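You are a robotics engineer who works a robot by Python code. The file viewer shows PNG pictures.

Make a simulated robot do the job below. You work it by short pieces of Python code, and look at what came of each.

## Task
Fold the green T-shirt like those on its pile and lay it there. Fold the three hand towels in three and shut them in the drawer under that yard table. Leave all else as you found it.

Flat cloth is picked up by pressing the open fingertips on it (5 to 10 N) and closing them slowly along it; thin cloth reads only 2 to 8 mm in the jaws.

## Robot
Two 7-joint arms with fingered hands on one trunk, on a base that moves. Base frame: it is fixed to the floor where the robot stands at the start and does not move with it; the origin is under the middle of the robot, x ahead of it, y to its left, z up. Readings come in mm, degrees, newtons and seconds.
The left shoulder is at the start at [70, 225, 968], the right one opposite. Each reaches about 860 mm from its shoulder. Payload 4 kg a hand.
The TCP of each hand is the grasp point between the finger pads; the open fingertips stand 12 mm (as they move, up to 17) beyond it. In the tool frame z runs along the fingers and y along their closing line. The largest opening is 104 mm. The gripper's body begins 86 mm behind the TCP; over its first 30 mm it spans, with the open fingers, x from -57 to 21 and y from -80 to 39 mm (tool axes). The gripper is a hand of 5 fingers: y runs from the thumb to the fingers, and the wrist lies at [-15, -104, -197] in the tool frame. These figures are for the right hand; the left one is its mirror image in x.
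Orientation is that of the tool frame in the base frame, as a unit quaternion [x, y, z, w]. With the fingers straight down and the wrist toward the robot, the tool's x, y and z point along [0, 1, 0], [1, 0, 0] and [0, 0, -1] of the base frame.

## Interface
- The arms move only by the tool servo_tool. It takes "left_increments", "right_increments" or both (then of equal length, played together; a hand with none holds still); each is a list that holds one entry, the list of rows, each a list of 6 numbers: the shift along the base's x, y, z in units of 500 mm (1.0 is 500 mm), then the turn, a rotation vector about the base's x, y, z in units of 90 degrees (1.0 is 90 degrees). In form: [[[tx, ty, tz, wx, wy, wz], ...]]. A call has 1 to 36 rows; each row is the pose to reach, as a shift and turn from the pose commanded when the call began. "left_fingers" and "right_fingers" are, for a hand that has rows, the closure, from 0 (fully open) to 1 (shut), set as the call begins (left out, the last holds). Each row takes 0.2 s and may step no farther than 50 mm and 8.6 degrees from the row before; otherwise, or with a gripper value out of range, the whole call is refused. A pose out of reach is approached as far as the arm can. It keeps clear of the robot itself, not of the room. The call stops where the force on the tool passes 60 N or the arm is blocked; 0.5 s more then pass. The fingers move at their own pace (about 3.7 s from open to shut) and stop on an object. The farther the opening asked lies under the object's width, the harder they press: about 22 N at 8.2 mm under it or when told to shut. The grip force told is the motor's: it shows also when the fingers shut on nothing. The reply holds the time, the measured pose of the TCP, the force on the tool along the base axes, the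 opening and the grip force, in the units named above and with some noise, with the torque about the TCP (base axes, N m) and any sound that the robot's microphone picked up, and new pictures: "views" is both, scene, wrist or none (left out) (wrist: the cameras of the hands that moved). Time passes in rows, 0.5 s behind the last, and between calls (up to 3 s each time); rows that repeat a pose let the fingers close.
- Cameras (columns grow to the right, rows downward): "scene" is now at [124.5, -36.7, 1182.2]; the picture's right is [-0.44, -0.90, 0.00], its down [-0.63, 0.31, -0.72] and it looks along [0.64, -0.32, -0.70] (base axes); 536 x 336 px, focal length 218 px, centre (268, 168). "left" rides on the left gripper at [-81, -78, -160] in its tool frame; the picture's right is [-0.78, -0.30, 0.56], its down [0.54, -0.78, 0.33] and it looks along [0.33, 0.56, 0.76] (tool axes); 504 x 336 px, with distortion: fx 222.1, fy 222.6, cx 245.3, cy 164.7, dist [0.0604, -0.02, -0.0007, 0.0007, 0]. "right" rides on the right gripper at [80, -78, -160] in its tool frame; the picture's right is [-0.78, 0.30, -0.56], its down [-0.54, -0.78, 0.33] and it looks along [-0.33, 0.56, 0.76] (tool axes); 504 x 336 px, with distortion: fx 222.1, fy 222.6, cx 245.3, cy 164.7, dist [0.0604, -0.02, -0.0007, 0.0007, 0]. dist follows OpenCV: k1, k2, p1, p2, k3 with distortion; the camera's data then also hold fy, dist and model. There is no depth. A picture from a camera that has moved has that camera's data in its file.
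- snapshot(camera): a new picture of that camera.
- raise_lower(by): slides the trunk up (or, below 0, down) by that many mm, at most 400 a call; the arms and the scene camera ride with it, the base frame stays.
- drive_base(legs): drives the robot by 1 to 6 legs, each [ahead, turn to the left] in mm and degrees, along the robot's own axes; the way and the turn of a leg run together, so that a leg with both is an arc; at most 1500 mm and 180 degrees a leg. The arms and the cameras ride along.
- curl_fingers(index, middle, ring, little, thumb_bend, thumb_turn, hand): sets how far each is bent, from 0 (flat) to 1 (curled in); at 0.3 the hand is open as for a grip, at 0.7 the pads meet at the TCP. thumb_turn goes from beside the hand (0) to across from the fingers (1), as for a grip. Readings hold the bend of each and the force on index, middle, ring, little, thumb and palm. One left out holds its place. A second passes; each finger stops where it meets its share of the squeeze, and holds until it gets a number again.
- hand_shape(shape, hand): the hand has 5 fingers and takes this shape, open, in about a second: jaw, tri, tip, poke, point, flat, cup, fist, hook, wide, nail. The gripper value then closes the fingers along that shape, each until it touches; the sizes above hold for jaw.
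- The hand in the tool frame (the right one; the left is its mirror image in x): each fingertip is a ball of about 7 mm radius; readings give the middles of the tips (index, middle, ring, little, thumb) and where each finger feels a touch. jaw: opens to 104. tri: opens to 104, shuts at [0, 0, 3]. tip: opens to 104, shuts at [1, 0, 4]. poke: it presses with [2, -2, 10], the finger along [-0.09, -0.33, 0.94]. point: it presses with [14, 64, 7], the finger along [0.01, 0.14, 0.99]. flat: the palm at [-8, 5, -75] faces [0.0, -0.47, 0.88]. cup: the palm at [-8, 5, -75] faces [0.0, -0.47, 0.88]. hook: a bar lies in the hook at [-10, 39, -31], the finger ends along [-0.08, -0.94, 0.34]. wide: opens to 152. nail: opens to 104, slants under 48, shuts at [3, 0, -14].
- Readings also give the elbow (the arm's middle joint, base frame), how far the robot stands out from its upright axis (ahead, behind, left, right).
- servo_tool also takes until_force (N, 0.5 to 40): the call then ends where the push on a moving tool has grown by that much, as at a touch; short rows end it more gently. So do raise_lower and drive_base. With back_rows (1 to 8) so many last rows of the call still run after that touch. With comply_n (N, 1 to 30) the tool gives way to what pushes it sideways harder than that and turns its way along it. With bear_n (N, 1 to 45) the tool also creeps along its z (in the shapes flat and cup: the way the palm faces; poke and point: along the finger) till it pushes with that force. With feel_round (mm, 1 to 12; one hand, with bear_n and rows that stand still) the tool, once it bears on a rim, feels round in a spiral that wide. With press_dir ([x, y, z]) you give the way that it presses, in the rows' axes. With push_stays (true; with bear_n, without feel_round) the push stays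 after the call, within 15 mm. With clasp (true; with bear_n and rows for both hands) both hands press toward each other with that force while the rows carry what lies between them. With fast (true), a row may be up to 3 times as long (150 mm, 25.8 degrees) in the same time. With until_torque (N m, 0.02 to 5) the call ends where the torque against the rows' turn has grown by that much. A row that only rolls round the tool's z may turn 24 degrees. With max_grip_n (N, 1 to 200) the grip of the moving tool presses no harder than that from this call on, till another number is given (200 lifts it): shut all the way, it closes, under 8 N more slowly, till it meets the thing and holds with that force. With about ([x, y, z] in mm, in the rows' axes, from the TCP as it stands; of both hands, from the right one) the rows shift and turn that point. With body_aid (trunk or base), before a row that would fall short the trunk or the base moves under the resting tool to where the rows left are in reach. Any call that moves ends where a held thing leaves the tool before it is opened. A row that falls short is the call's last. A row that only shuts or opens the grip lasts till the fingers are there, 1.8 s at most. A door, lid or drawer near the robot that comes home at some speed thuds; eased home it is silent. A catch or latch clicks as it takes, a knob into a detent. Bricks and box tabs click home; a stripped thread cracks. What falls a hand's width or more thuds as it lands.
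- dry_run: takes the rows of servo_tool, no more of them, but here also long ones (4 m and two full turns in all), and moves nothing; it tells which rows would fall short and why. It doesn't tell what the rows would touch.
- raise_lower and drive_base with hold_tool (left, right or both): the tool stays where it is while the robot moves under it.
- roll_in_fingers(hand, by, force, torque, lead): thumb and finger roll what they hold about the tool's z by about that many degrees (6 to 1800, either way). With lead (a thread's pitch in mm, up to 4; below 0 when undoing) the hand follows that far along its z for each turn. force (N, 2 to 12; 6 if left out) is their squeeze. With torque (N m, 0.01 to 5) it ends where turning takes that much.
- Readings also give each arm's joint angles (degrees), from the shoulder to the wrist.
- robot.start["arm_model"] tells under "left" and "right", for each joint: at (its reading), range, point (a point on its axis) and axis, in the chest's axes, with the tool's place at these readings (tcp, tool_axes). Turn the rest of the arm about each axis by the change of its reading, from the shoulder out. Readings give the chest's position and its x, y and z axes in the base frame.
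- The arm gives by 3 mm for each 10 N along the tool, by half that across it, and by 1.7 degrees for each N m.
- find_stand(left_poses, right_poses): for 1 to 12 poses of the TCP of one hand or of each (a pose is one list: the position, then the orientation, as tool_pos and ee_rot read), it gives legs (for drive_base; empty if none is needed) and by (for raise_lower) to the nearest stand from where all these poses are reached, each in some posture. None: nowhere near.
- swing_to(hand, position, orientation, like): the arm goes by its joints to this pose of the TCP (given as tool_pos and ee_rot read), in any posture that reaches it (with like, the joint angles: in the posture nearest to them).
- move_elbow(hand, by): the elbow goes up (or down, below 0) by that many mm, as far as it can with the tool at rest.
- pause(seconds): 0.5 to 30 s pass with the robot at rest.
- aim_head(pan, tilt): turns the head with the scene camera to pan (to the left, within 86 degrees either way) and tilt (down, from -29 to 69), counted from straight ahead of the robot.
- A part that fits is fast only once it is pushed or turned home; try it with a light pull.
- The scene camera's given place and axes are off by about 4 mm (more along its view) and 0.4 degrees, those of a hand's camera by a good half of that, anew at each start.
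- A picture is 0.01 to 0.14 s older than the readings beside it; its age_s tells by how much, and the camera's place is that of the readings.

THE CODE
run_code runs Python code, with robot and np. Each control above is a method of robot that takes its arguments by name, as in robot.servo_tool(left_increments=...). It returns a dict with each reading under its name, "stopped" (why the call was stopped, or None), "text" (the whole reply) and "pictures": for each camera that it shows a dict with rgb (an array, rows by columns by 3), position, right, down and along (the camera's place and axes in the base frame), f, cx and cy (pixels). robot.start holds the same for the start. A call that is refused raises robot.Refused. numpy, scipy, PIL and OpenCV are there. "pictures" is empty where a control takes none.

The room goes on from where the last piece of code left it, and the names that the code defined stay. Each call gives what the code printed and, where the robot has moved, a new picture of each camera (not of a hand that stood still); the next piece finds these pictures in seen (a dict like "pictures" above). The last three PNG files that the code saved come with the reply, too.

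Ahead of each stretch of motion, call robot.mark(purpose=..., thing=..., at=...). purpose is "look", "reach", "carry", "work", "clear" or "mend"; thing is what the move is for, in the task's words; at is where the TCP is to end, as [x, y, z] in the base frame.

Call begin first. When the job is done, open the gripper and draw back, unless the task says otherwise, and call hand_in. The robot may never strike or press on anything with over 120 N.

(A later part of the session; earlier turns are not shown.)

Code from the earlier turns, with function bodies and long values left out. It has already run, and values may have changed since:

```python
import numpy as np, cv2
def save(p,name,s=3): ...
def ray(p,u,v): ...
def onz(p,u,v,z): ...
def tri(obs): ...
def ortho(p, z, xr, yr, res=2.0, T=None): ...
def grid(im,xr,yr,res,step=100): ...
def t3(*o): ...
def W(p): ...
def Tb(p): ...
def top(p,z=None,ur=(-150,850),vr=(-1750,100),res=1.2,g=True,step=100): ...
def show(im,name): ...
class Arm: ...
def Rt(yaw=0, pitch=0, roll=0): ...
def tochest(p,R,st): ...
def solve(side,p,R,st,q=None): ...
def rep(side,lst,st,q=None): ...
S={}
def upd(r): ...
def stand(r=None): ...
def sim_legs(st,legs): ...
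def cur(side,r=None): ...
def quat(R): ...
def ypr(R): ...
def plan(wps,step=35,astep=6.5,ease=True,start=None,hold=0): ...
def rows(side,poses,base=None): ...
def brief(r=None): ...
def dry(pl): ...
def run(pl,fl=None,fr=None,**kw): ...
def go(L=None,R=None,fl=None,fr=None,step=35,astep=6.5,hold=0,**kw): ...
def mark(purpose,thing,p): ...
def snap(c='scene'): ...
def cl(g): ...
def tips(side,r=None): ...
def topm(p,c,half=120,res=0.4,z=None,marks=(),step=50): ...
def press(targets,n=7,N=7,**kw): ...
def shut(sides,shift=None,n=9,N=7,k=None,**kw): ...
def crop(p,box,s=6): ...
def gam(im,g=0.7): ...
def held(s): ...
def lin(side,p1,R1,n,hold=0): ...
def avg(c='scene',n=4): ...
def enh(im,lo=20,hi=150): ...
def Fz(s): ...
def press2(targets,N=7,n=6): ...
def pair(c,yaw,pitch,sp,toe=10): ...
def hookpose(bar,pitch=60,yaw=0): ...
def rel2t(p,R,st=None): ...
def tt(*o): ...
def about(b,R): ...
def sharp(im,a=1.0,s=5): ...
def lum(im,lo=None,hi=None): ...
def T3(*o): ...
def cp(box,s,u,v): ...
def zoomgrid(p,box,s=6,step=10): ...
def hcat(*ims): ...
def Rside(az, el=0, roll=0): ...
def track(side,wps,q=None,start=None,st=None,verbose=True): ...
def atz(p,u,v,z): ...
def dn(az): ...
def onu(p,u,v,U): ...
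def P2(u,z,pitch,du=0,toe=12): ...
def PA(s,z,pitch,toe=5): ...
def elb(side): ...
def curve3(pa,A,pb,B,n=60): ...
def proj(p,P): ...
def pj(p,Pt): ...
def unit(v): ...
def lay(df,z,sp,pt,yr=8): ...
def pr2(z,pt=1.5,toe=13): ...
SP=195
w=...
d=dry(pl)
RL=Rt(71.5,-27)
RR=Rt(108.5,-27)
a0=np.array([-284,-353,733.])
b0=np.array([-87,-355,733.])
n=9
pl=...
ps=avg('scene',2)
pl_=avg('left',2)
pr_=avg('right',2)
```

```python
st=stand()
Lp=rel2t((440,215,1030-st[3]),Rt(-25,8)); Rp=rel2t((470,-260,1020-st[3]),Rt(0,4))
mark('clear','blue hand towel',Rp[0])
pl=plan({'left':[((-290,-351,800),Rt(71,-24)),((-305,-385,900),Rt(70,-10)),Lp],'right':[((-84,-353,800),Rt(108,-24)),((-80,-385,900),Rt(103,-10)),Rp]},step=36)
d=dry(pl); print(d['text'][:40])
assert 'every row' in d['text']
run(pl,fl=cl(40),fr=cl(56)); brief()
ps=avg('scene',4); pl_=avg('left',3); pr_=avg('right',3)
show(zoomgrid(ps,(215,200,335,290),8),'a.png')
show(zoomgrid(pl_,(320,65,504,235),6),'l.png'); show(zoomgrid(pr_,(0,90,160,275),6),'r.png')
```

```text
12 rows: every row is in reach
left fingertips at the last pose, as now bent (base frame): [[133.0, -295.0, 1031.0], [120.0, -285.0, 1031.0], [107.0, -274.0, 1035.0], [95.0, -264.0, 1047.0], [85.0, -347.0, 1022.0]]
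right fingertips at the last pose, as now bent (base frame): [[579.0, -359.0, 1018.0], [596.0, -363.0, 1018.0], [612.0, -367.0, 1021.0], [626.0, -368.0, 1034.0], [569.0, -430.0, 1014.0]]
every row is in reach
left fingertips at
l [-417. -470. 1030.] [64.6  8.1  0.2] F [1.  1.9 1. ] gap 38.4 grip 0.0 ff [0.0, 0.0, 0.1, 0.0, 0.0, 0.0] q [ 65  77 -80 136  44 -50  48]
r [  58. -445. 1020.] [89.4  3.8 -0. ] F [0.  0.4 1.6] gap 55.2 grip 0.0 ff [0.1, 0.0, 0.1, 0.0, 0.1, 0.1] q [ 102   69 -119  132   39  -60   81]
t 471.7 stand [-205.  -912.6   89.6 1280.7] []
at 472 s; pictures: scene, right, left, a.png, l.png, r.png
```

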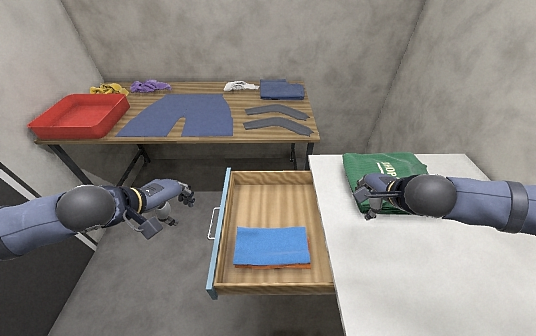

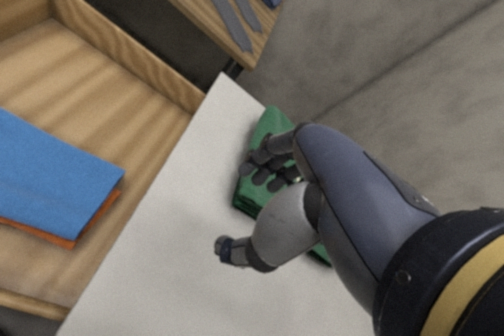

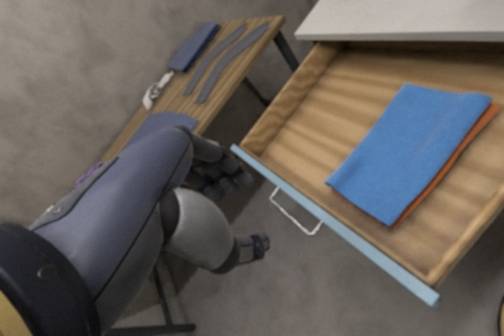

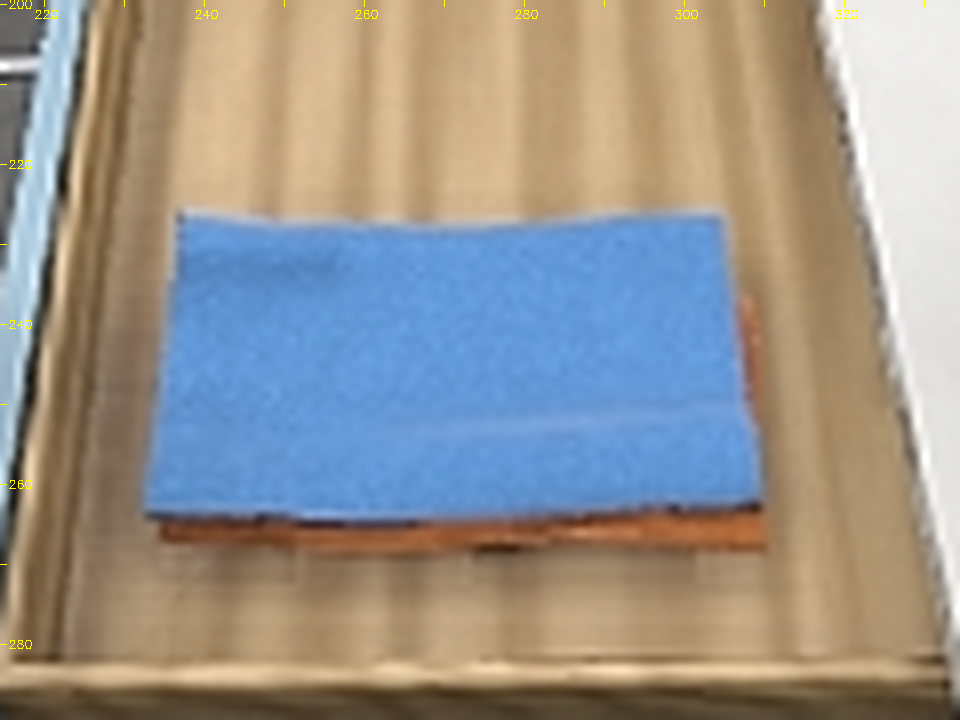

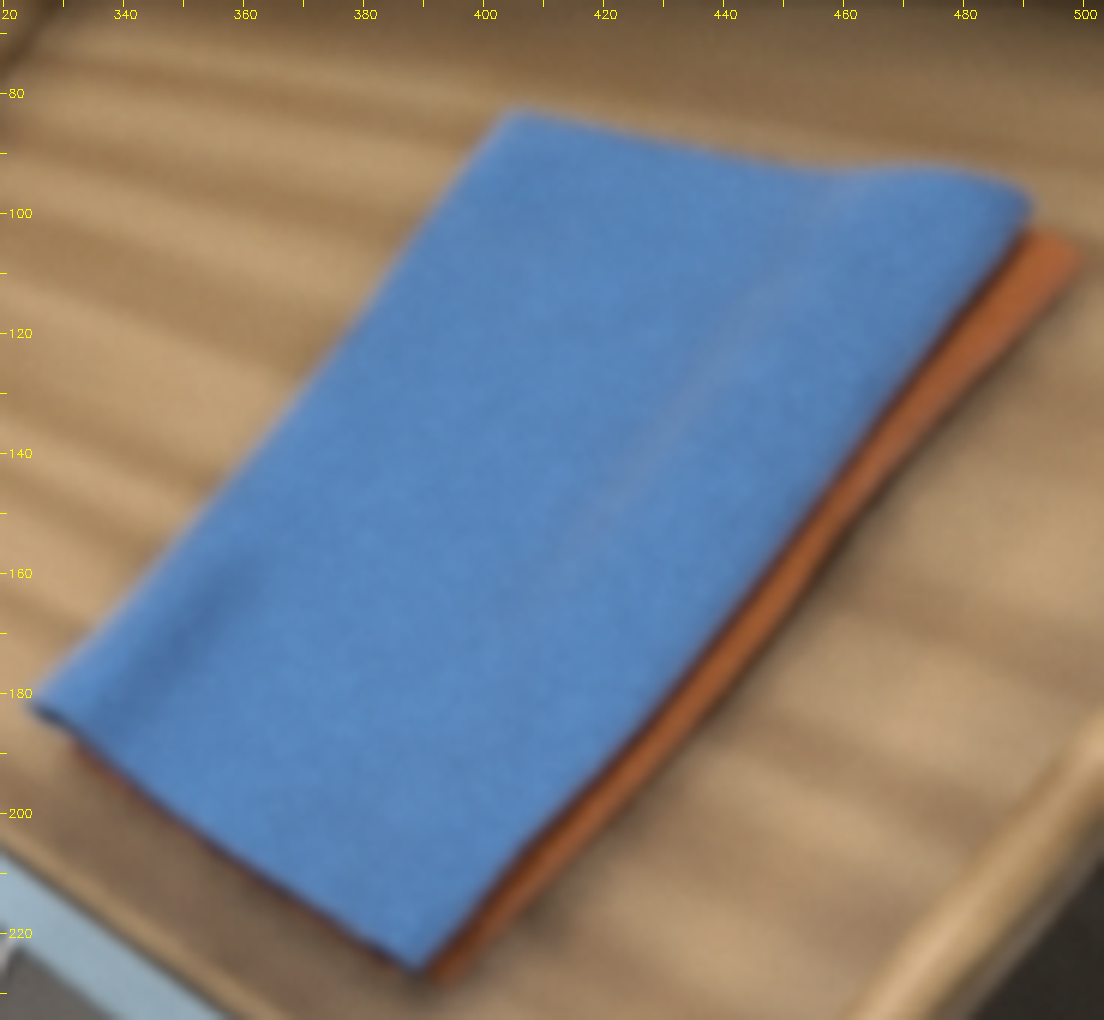

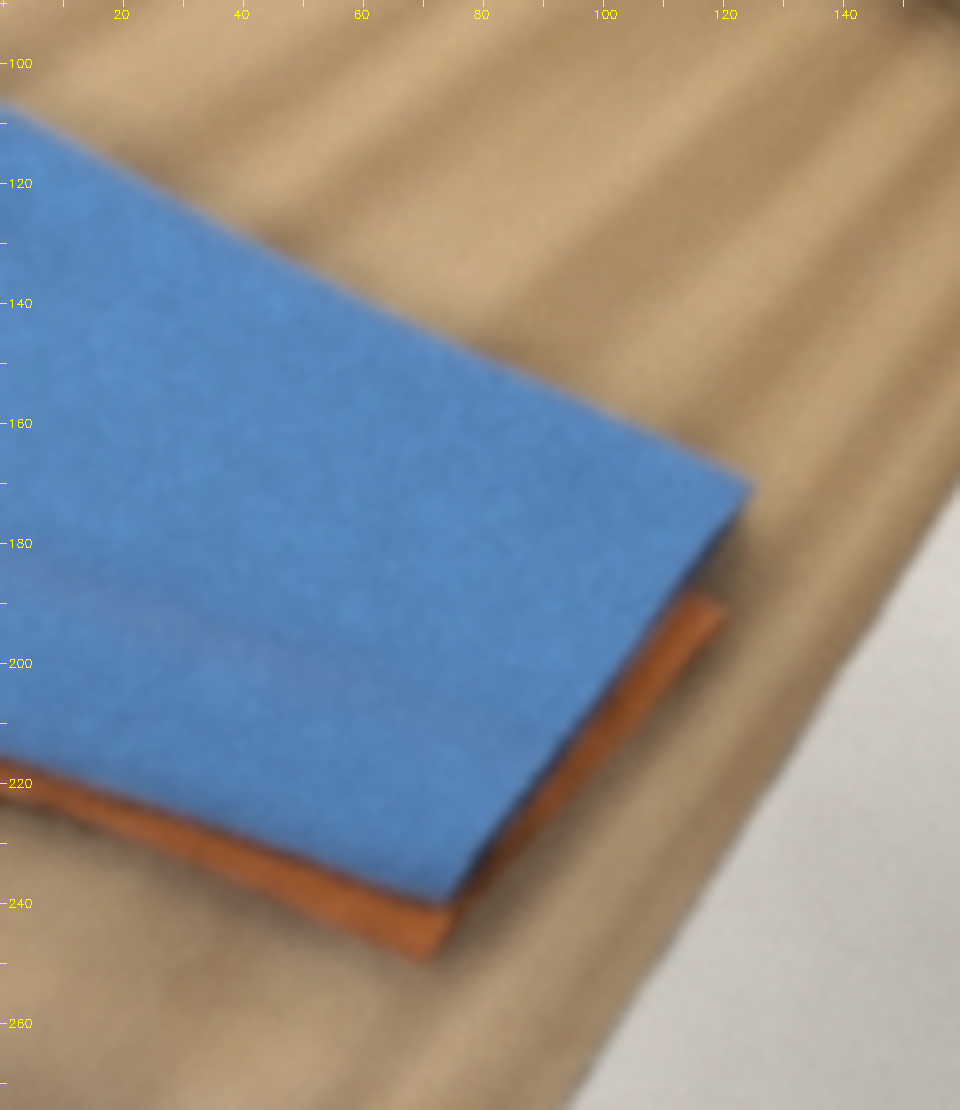

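```python
print('far-left',T3((ps,237,226.3),(pl_,324.5,181)))
print('far-right',T3((ps,304.7,226.3),(pl_,405,82.5),(pr_,125,170)))
print('near-right',T3((ps,309.5,261.5),(pl_,491.5,97),(pr_,73,240)))
print('near-left',T3((ps,232.5,263.3),(pl_,388,225.5)))
print('bulge',T3((pl_,471,91.5),(pr_,88,221)))
mark('reach','pink hand towel',(205,-1245,1020))
r=upd(robot.drive_base(legs=[[-80,-92]])); brief()
ps=avg('scene',6); pr_=avg('right',4); pl_=avg('left',3)
show(zoomgrid(ps,(290,145,380,205),12),'a.png'); show(zoomgrid(pr_,(130,40,290,190),6),'r.png')
```

```text
far-left (array([-317.4, -331.8,  716.2]), [[-0.0, -0.0], [0.0, -0.0]])
far-right (array([ -48.9, -336.3,  719.3]), [[-0.2, -0.2], [-0.4, -0.2], [-0.1, 0.9]])
near-right (array([ -48.3, -472.6,  710.7]), [[-0.1, 0.2], [-0.7, -0.3], [-0.0, 0.3]])
near-left (array([-324.1, -470.4,  696.2]), [[-0.2, 0.4], [-0.5, -0.8]])
bulge (array([ -47.2, -442.9,  715.6]), [[-1.9, -0.3], [-0.8, 1.5]])
l [ 204. -774. 1030.] [-28.9   8.    0.1] F [ 1.3 -0.7  1.9] gap 38.4 grip 0.0 ff [0.0, 0.1, 0.1, 0.0, 0.0, 0.0] q [ 65  78 -80 136  44 -50  48]
r [  201. -1251.  1019.] [-4.1  3.9 -0. ] F [ 1.2 -0.3  1.3] gap 55.2 grip 0.2 ff [0.0, 0.1, 0.0, 0.1, 0.1, 0.0] q [ 102   69 -119  132   39  -60   80]
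t 476.1 stand [-251.7 -962.    -4.2 1280.7] []
at 476 s; pictures: scene, right, left, a.png, r.png
```

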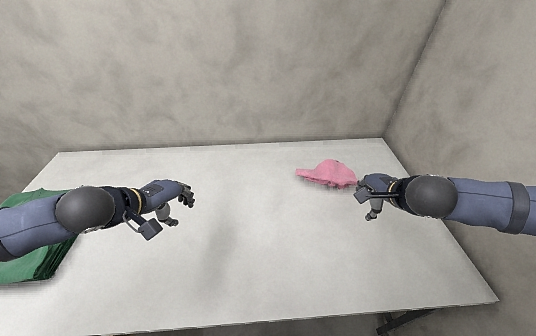

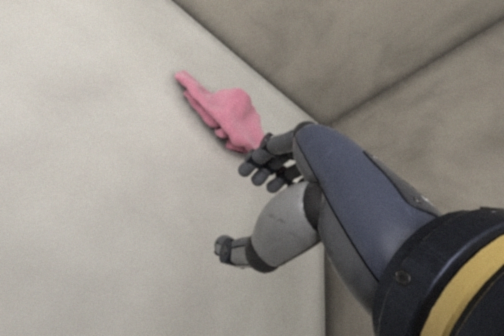

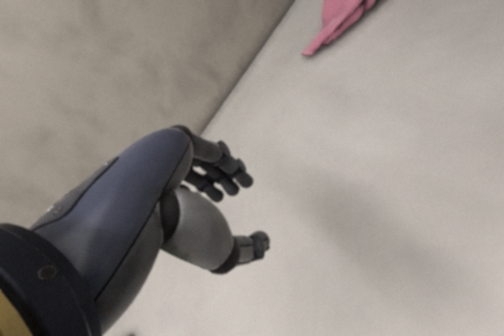

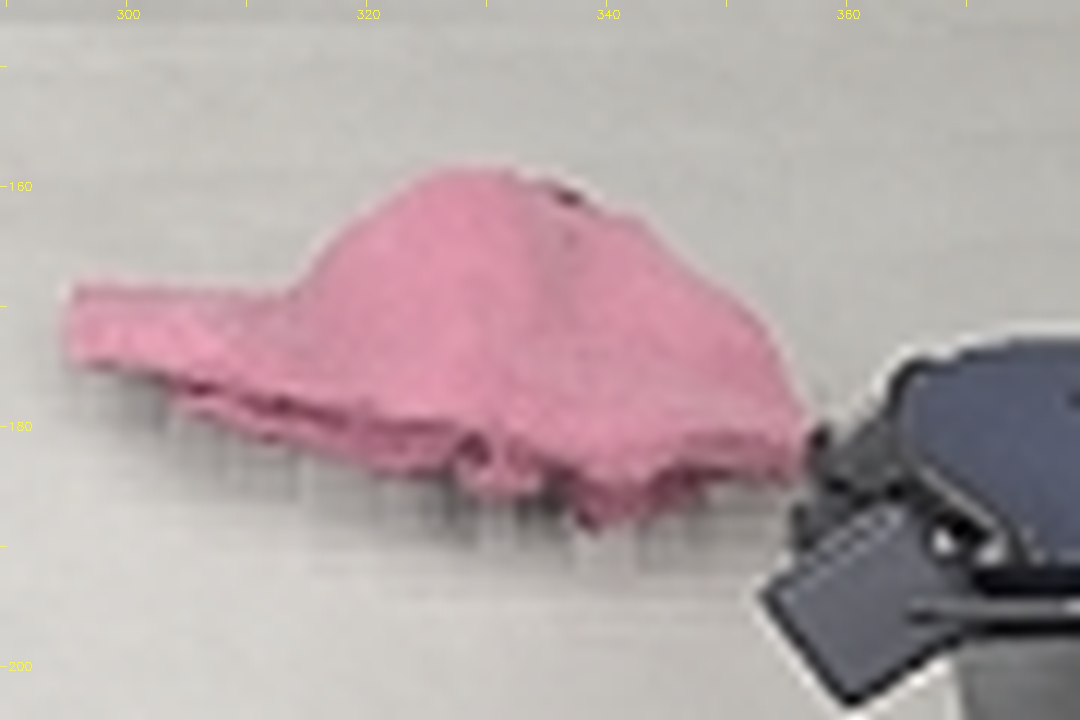

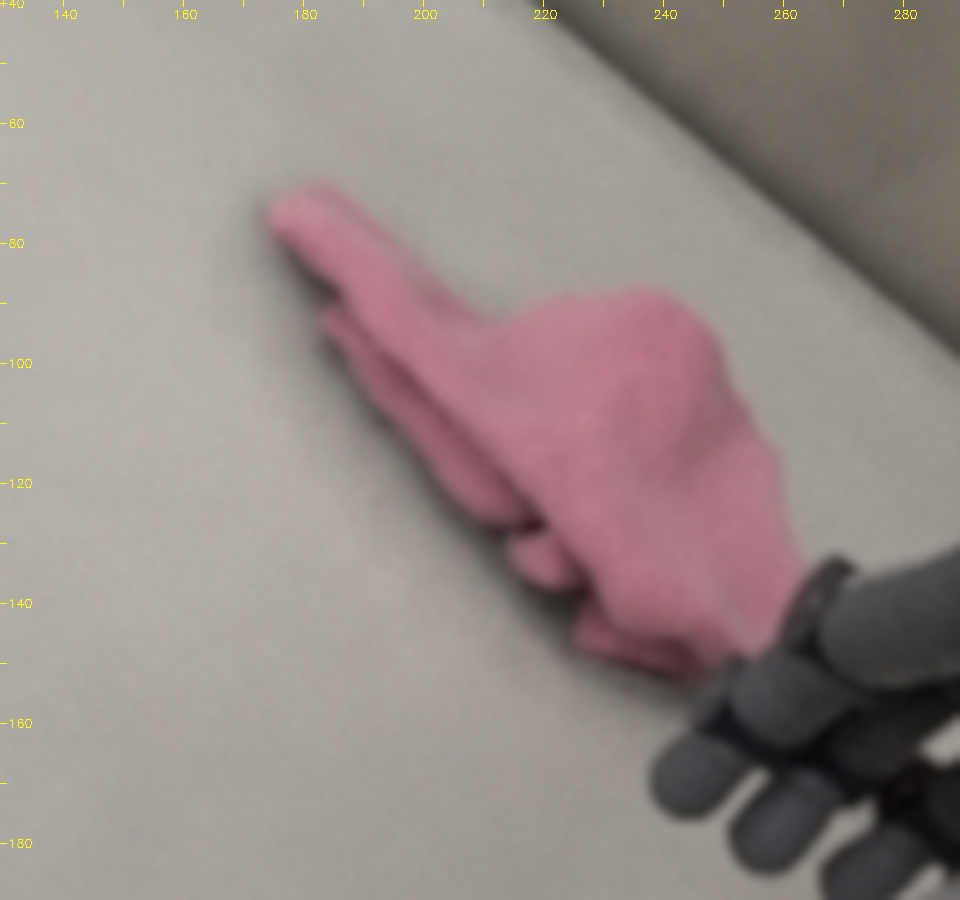

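```python
ps0,pr0,pl0=ps,pr_,pl_
tgt=((425,-1315,925),Rt(-5,10))
track('right',[tgt])
mark('reach','pink hand towel',(470,-1300,840))
pl=plan({'right':[tgt]},step=35)
d=dry(pl); print(d['text'][:40])
assert 'every row' in d['text']
run(pl); brief(); print(elb('right'))
pr_=avg('right',6); show(zoomgrid(pr_,(0,30,300,290),4),'r.png')
show(top(pr_,815,(380,660),(-1420,-1100),0.35,step=50),'t.png')
```

```text
r worst 0 q [  77   45 -102   75   42  -33   62] elbow [ 308. -446.  -60.]
9 rows: every row is in reach
right fingertips at the last pose, as now bent (base frame): [[785.0, -1328.0, 927.0], [780.0, -1344.0, 927.0], [774.0, -1361.0, 930.0], [770.0, -1374.0, 944.0], [716.0, -1313.0, 916.0]]
every row is in reach
right fingertips a
l [ 204. -774. 1030.] [-28.8   8.1   0.4] F [ 1.7 -0.7  2.1] gap 38.4 grip 0.1 ff [0.0, 0.1, 0.1, 0.0, 0.1, 0.0] q [ 65  78 -80 136  44 -50  48]
r [  425. -1315.   926.] [-5.1  9.8  0.1] F [1.9 2.1 0.5] gap 55.2 grip 0.1 ff [0.0, 0.0, 0.0, 0.1, 0.0, 0.0] q [  87   43 -119   75   42  -28   74]
t 478.3 stand [-251.7 -962.    -4.2 1280.3] []
[   39. -1421.  1258.]
at 478 s; pictures: scene, right, r.png, t.png
```

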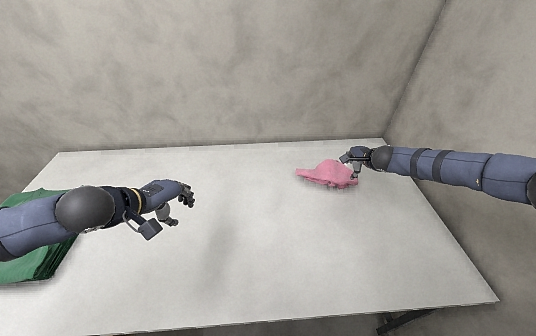

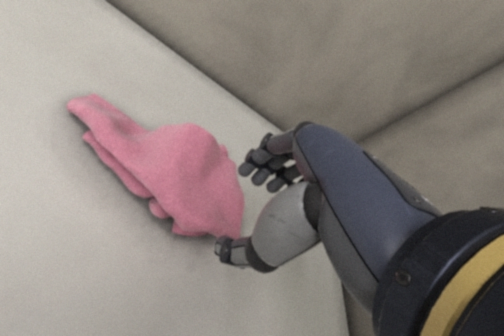

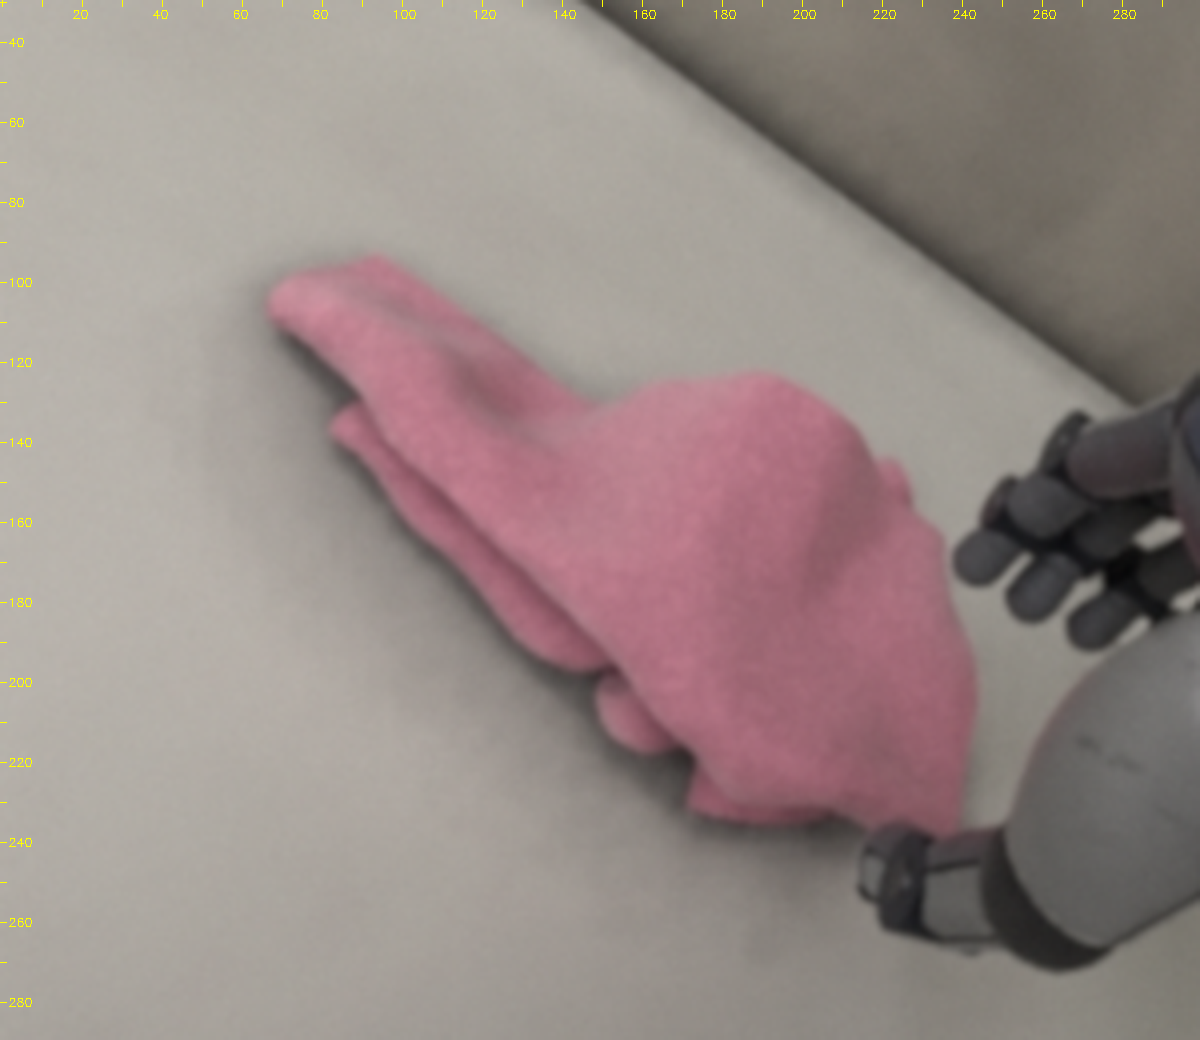

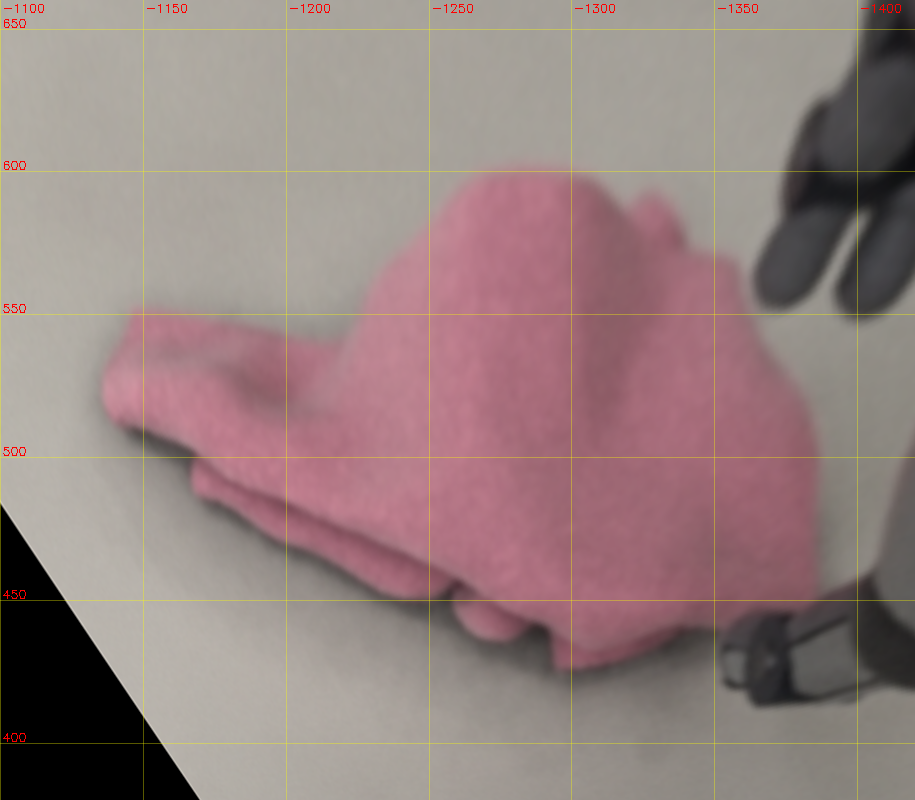

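```python
print('tip',T3((pr0,173.7,75.3),(pr_,66.5,106),(ps0,295.3,173)))
print('corner',T3((pr0,183.5,69.7),(pr_,93,93.3),(ps0,295.7,168.3)))
print('lower bit',T3((pr0,182.7,93),(pr_,82,136.7),(ps0,303.7,177.7)))
st=stand()
for cz in (1170,1140,1110):
    rep('right',[('grasp',(531,-1157,815),Rt(-12,3)),('hov',(531,-1157,850),Rt(-12,3))],(st[0],st[1],st[2],cz),np.radians(S['right_joint angles']))
track('right',[((528,-1160,1000),Rt(-12,3))])
```

```text
tip (array([  516.3, -1135.7,   814.2]), [[1.8, 0.4], [-1.6, -1.1], [-0.4, 0.4]])
corner (array([  552.7, -1144. ,   810.2]), [[0.9, 0.5], [-1.4, 0.6], [-0.3, -0.3]])
lower bit (array([  488. , -1166.9,   814. ]), [[1.3, -0.0], [-1.0, 0.4], [-0.4, 0.2]])
  r grasp        err    0   0 q [ 72   1 -72  20  44 -44  38] elbow [ 386 -213  -96] reach 637
  r hov          err    0   0 q [ 72   5 -63  30  36 -52  38] elbow [ 386 -234  -96] reach 629
  r grasp        err    0   0 q [ 74   5 -73  29  44 -50  41] elbow [ 389 -236  -87] reach 630
  r hov          err    0   0 q [ 73   7 -63  34  37 -56  39] elbow [ 389 -245  -85] reach 623
  r grasp        err    0   0 q [ 76   7 -74  33  45 -54  42] elbow [ 391 -248  -75] reach 624
  r hov          err    0   0 q [ 76   8 -64  37  39 -60  39] elbow [ 391 -253  -72] reach 619
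   r worst 0 q [ 84  10 -99  37  65 -49  49] elbow [ 397. -263.  -34.]
at 478 s; pictures: none, as the robot has not moved
```

```python
Rg=Rt(-12,2.5)
Lr=((235,-860,1090),Rside(-62,-25))
mark('reach','pink hand towel',(530,-1158,815))
pl=plan({'right':[((529,-1160,1018),Rg)],'left':[Lr]},step=32,astep=7.5)
d=dry(pl); print(d['text'][:40])
assert 'every row' in d['text']
run(pl,fr=cl(50),fl=cl(36))
upd(robot.raise_lower(by=-170)); brief()
pr_=avg('right',5); save(pr_,'r.png',2)
print(tips('right').round())
show(topm(pr_,(525,-1180),half=100,res=0.28,z=810,marks=[t[:2] for t in tips('right')]),'t.png')
```

```text
13 rows: every row is in reach
left fingertips at the last pose, as now bent (base frame): [[689.0, -837.0, 1094.0], [687.0, -830.0, 1078.0], [685.0, -821.0, 1065.0], [682.0, -802.0, 1056.0], [635.0, -849.0, 1089.0]]
right fingertips at the last pose, as now bent (base frame): [[919.0, -1204.0, 1015.0], [912.0, -1219.0, 1015.0], [905.0, -1235.0, 1018.0], [901.0, -1248.0, 1032.0], [851.0, -1180.0, 1013.0]]
every row is in reach
left fingertips at
l [ 235. -859.  921.] [ 27.9   0.3 -65.1] F [0.5 0.7 1.4] gap 37.2 grip 0.1 ff [0.0, 0.0, 0.0, 0.0, 0.1, 0.0] q [ 39  68 -65 141  -5 -53 150]
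r [  529. -1160.   849.] [-11.7   3.   -0. ] F [1.7 1.6 0.8] gap 50.1 grip 0.1 ff [0.1, 0.1, 0.0, 0.1, 0.0, 0.0] q [  90    9 -112   38   78  -46   49]
t 484.2 stand [-251.7 -962.    -4.2 1110.5] []
[[  561. -1161.   847.]
 [  558. -1178.   846.]
 [  554. -1194.   850.]
 [  554. -1209.   863.]
 [  497. -1153.   844.]]
at 484 s; pictures: scene, right, left, r.png, t.png
```

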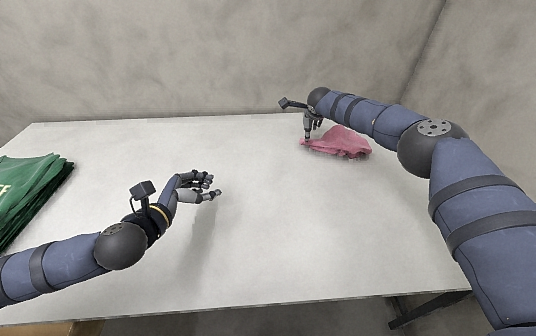

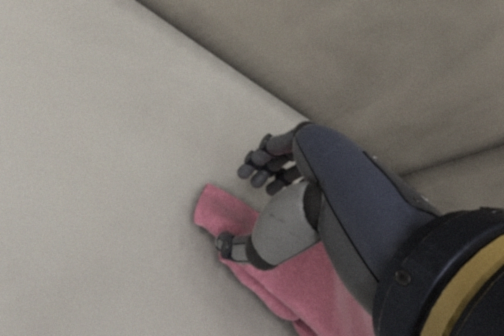

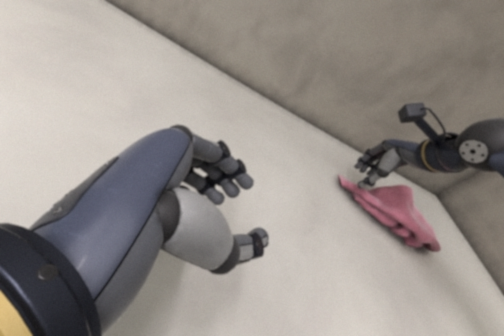

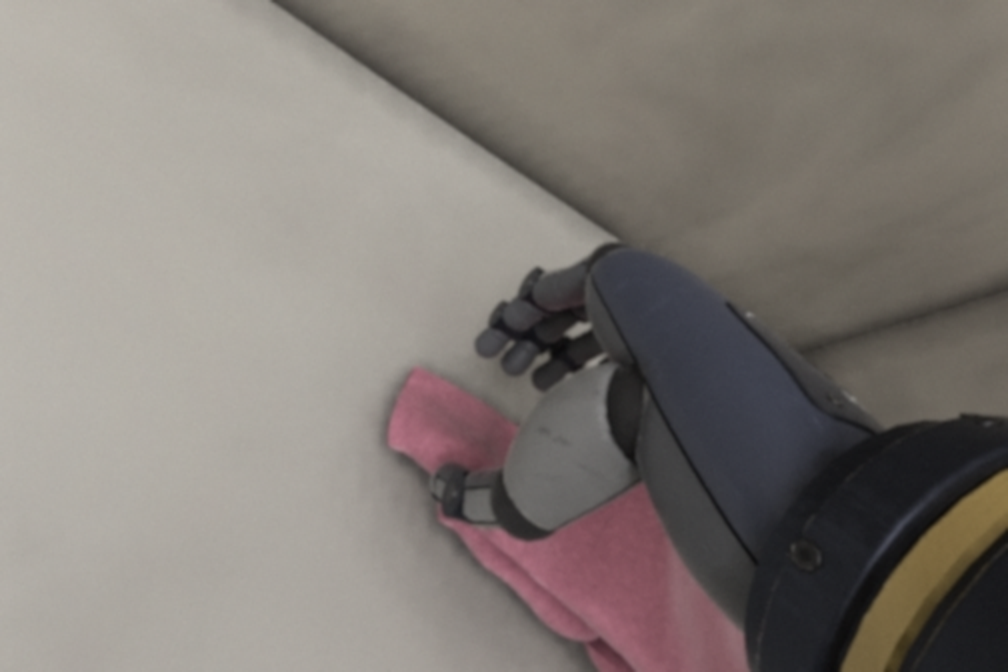

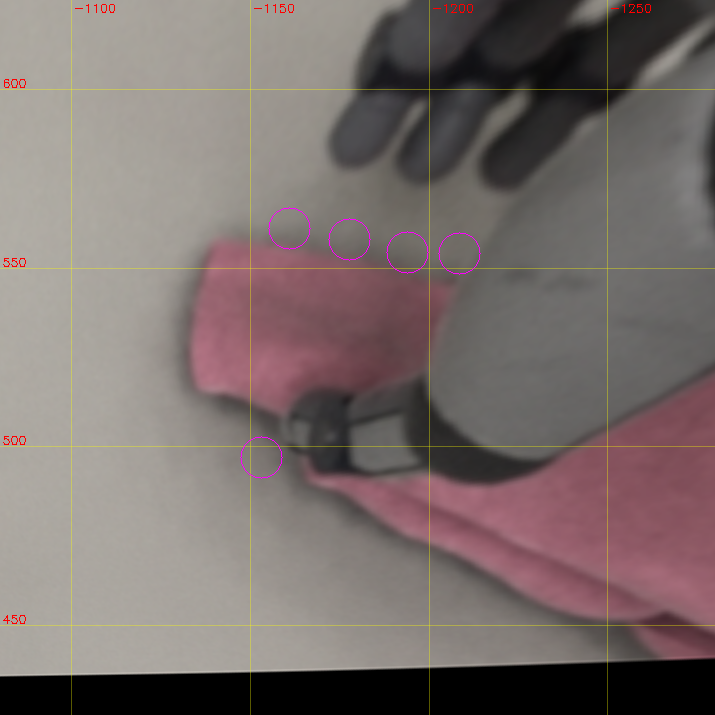

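```python
go(R=[((533,-1160,824),Rg)],step=14)
press2({'right':((533,-1160,813),Rg)},N=6,n=5); brief()
mark('work','pink hand towel',(533,-1160,813))
shut(['right'],None,n=10,N=6); brief(); print(held('right'))
pr_=avg('right',3); show(zoomgrid(pr_,(150,130,330,300),5),'r.png')
```

```text
l [ 235. -859.  921.] [ 27.9   0.3 -65.1] F [0.7 0.5 1.5] gap 37.2 grip 0.1 ff [0.1, 0.0, 0.0, 0.1, 0.1, 0.0] q [ 38  68 -65 141  -6 -53 150]
r [  533. -1160.   812.] [-12.3   2.3   0.4] F [1.  0.  6.2] gap 50.1 grip 0.1 ff [0.1, 0.0, 0.0, 0.0, 5.2, 0.1] q [  85    6 -110   29   79  -44   45]
t 486.8 stand [-251.7 -962.    -4.2 1110.5] []
l [ 235. -859.  921.] [ 27.9   0.3 -65.1] F [0.7 0.6 1.5] gap 37.2 grip 0.0 ff [0.0, 0.0, 0.0, 0.0, 0.1, 0.0] q [ 38  68 -65 141  -6 -53 150]
r [  533. -1159.   813.] [-12.3   2.5   0.5] F [-0.5  0.2  6.3] gap 0.0 grip 22.0 ff [0.0, 0.1, 0.1, 0.0, 3.1, 0.1] q [  85    6 -110   29   79  -44   46]
t 491.2 stand [-251.7 -962.    -4.2 1110.5] []
{'thumb': [0.0, -12.8, 4.0], 'index': [7.0, 2.2, 3.8], 'middle': [-11.8, 4.4, 4.6], 'gap': 0.0}
at 491 s; pictures: scene, right, r.png
```

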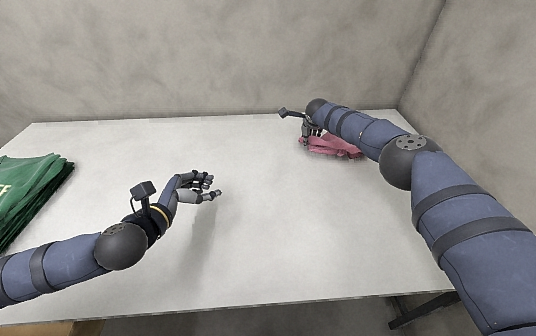

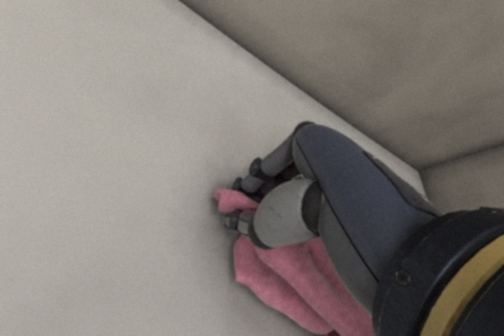

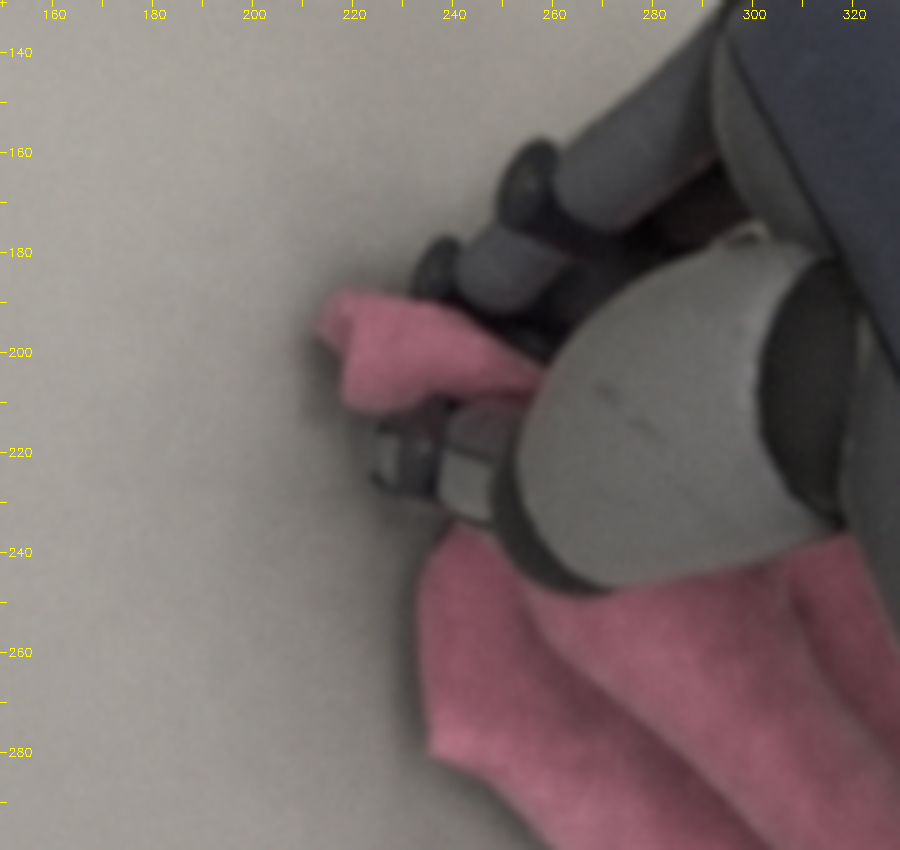

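```python
mark('carry','pink hand towel',(285,-1075,1310))
upd(robot.raise_lower(by=170))
w=[((450,-1160,1130),Rt(-10,7)),((350,-1125,1260),Rt(-5,11)),((285,-1075,1310),Rt(0,14))]
pl=plan({'right':w},step=30)
d=dry(pl); print(d['text'][:40])
assert 'every row' in d['text']
run(pl); brief(); print(held('right'))
```

```text
17 rows: every row is in reach
right fingertips at the last pose, as now bent (base frame): [[668.0, -1053.0, 1307.0], [665.0, -1072.0, 1307.0], [656.0, -1086.0, 1311.0], [653.0, -1101.0, 1323.0], [652.0, -1057.0, 1304.0]]
every row is in reach
right fingertips a
l [ 235. -860. 1090.] [ 27.9   0.2 -65.1] F [1.5 1.  2.1] gap 37.2 grip 0.0 ff [0.1, 0.1, 0.0, 0.1, 0.1, 0.0] q [ 38  68 -65 141  -6 -53 150]
r [  284. -1075.  1311.] [ 0.2 14.2 -0.4] F [ 2.   0.2 -0.4] gap 0.0 grip 22.0 ff [0.1, 0.1, 0.0, 0.0, 0.0, 0.0] q [ 133   33 -104  110   77  -72   76]
t 498.0 stand [-251.7 -962.    -4.2 1280.1] []
{'thumb': [1.0, -13.1, 4.2], 'index': [7.0, 2.2, 3.8], 'middle': [-10.8, 4.2, 5.7], 'gap': 0.0}
at 498 s; pictures: scene, right, left
```

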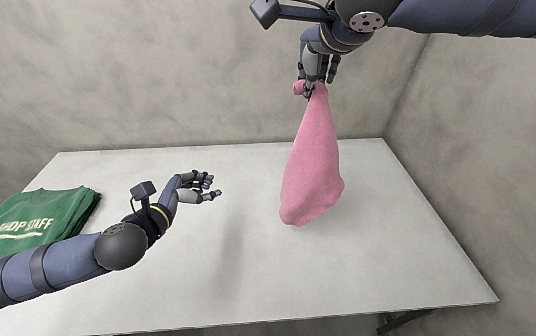

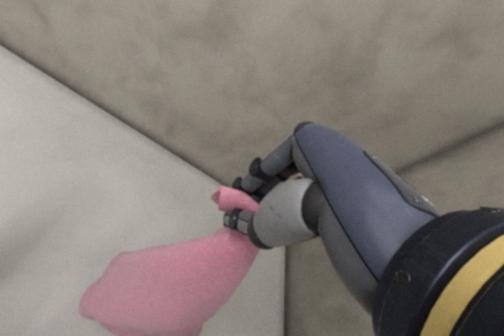

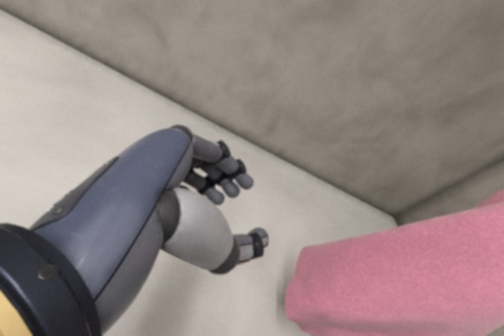

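```python
ps=avg('scene',2); pl_=avg('left',2); pr_=avg('right',2)
show(zoomgrid(ps,(255,70,375,255),6),'s.png'); save(pl_,'l.png',2); save(pr_,'r.png',2)
```

```text
at 505 s; pictures: s.png, l.png, r.png
```

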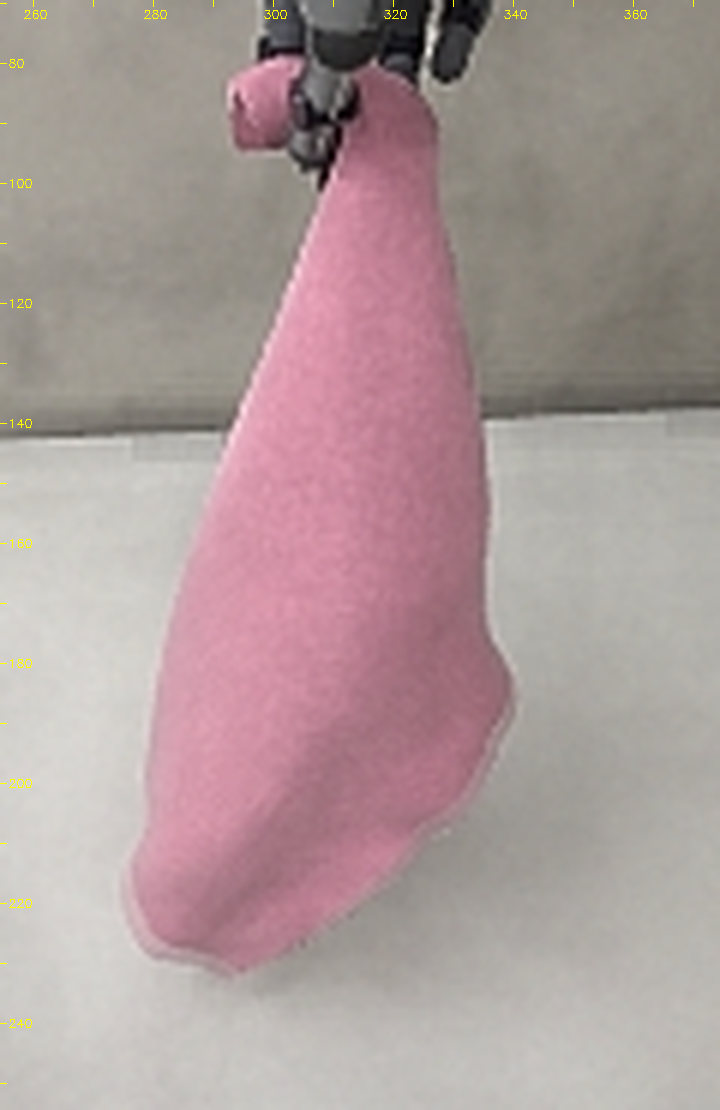

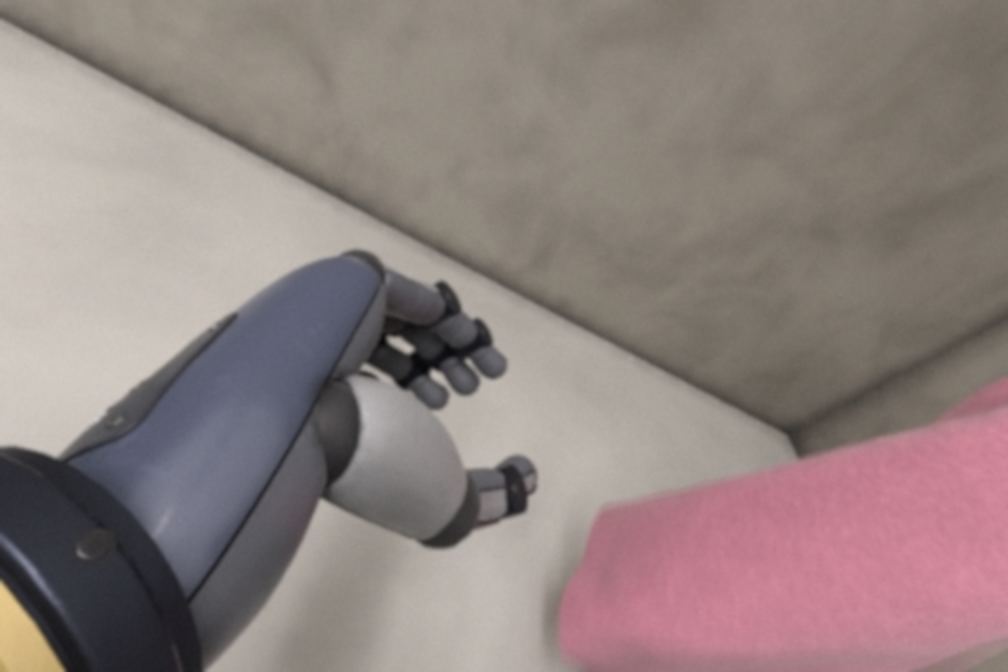

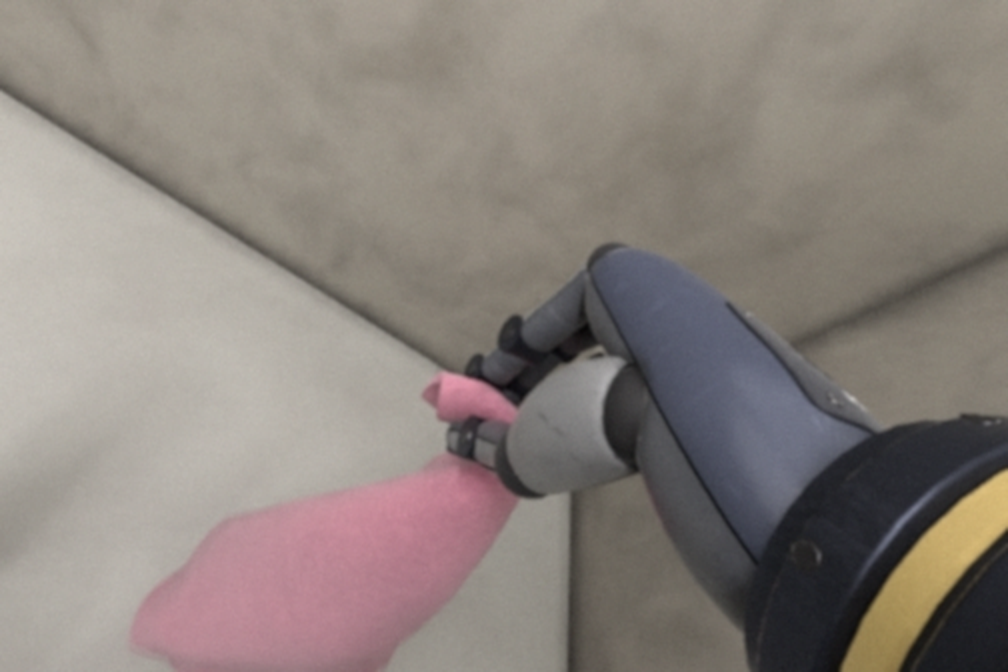

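```python
ps=avg('scene',4); pl_=avg('left',4); pr_=avg('right',4)
show(zoomgrid(ps,(255,70,375,255),6),'s.png'); show(zoomgrid(pl_,(250,170,504,336),4),'l.png'); show(zoomgrid(pr_,(50,170,270,336),5),'r.png')
```

```text
at 505 s; pictures: s.png, l.png, r.png
```

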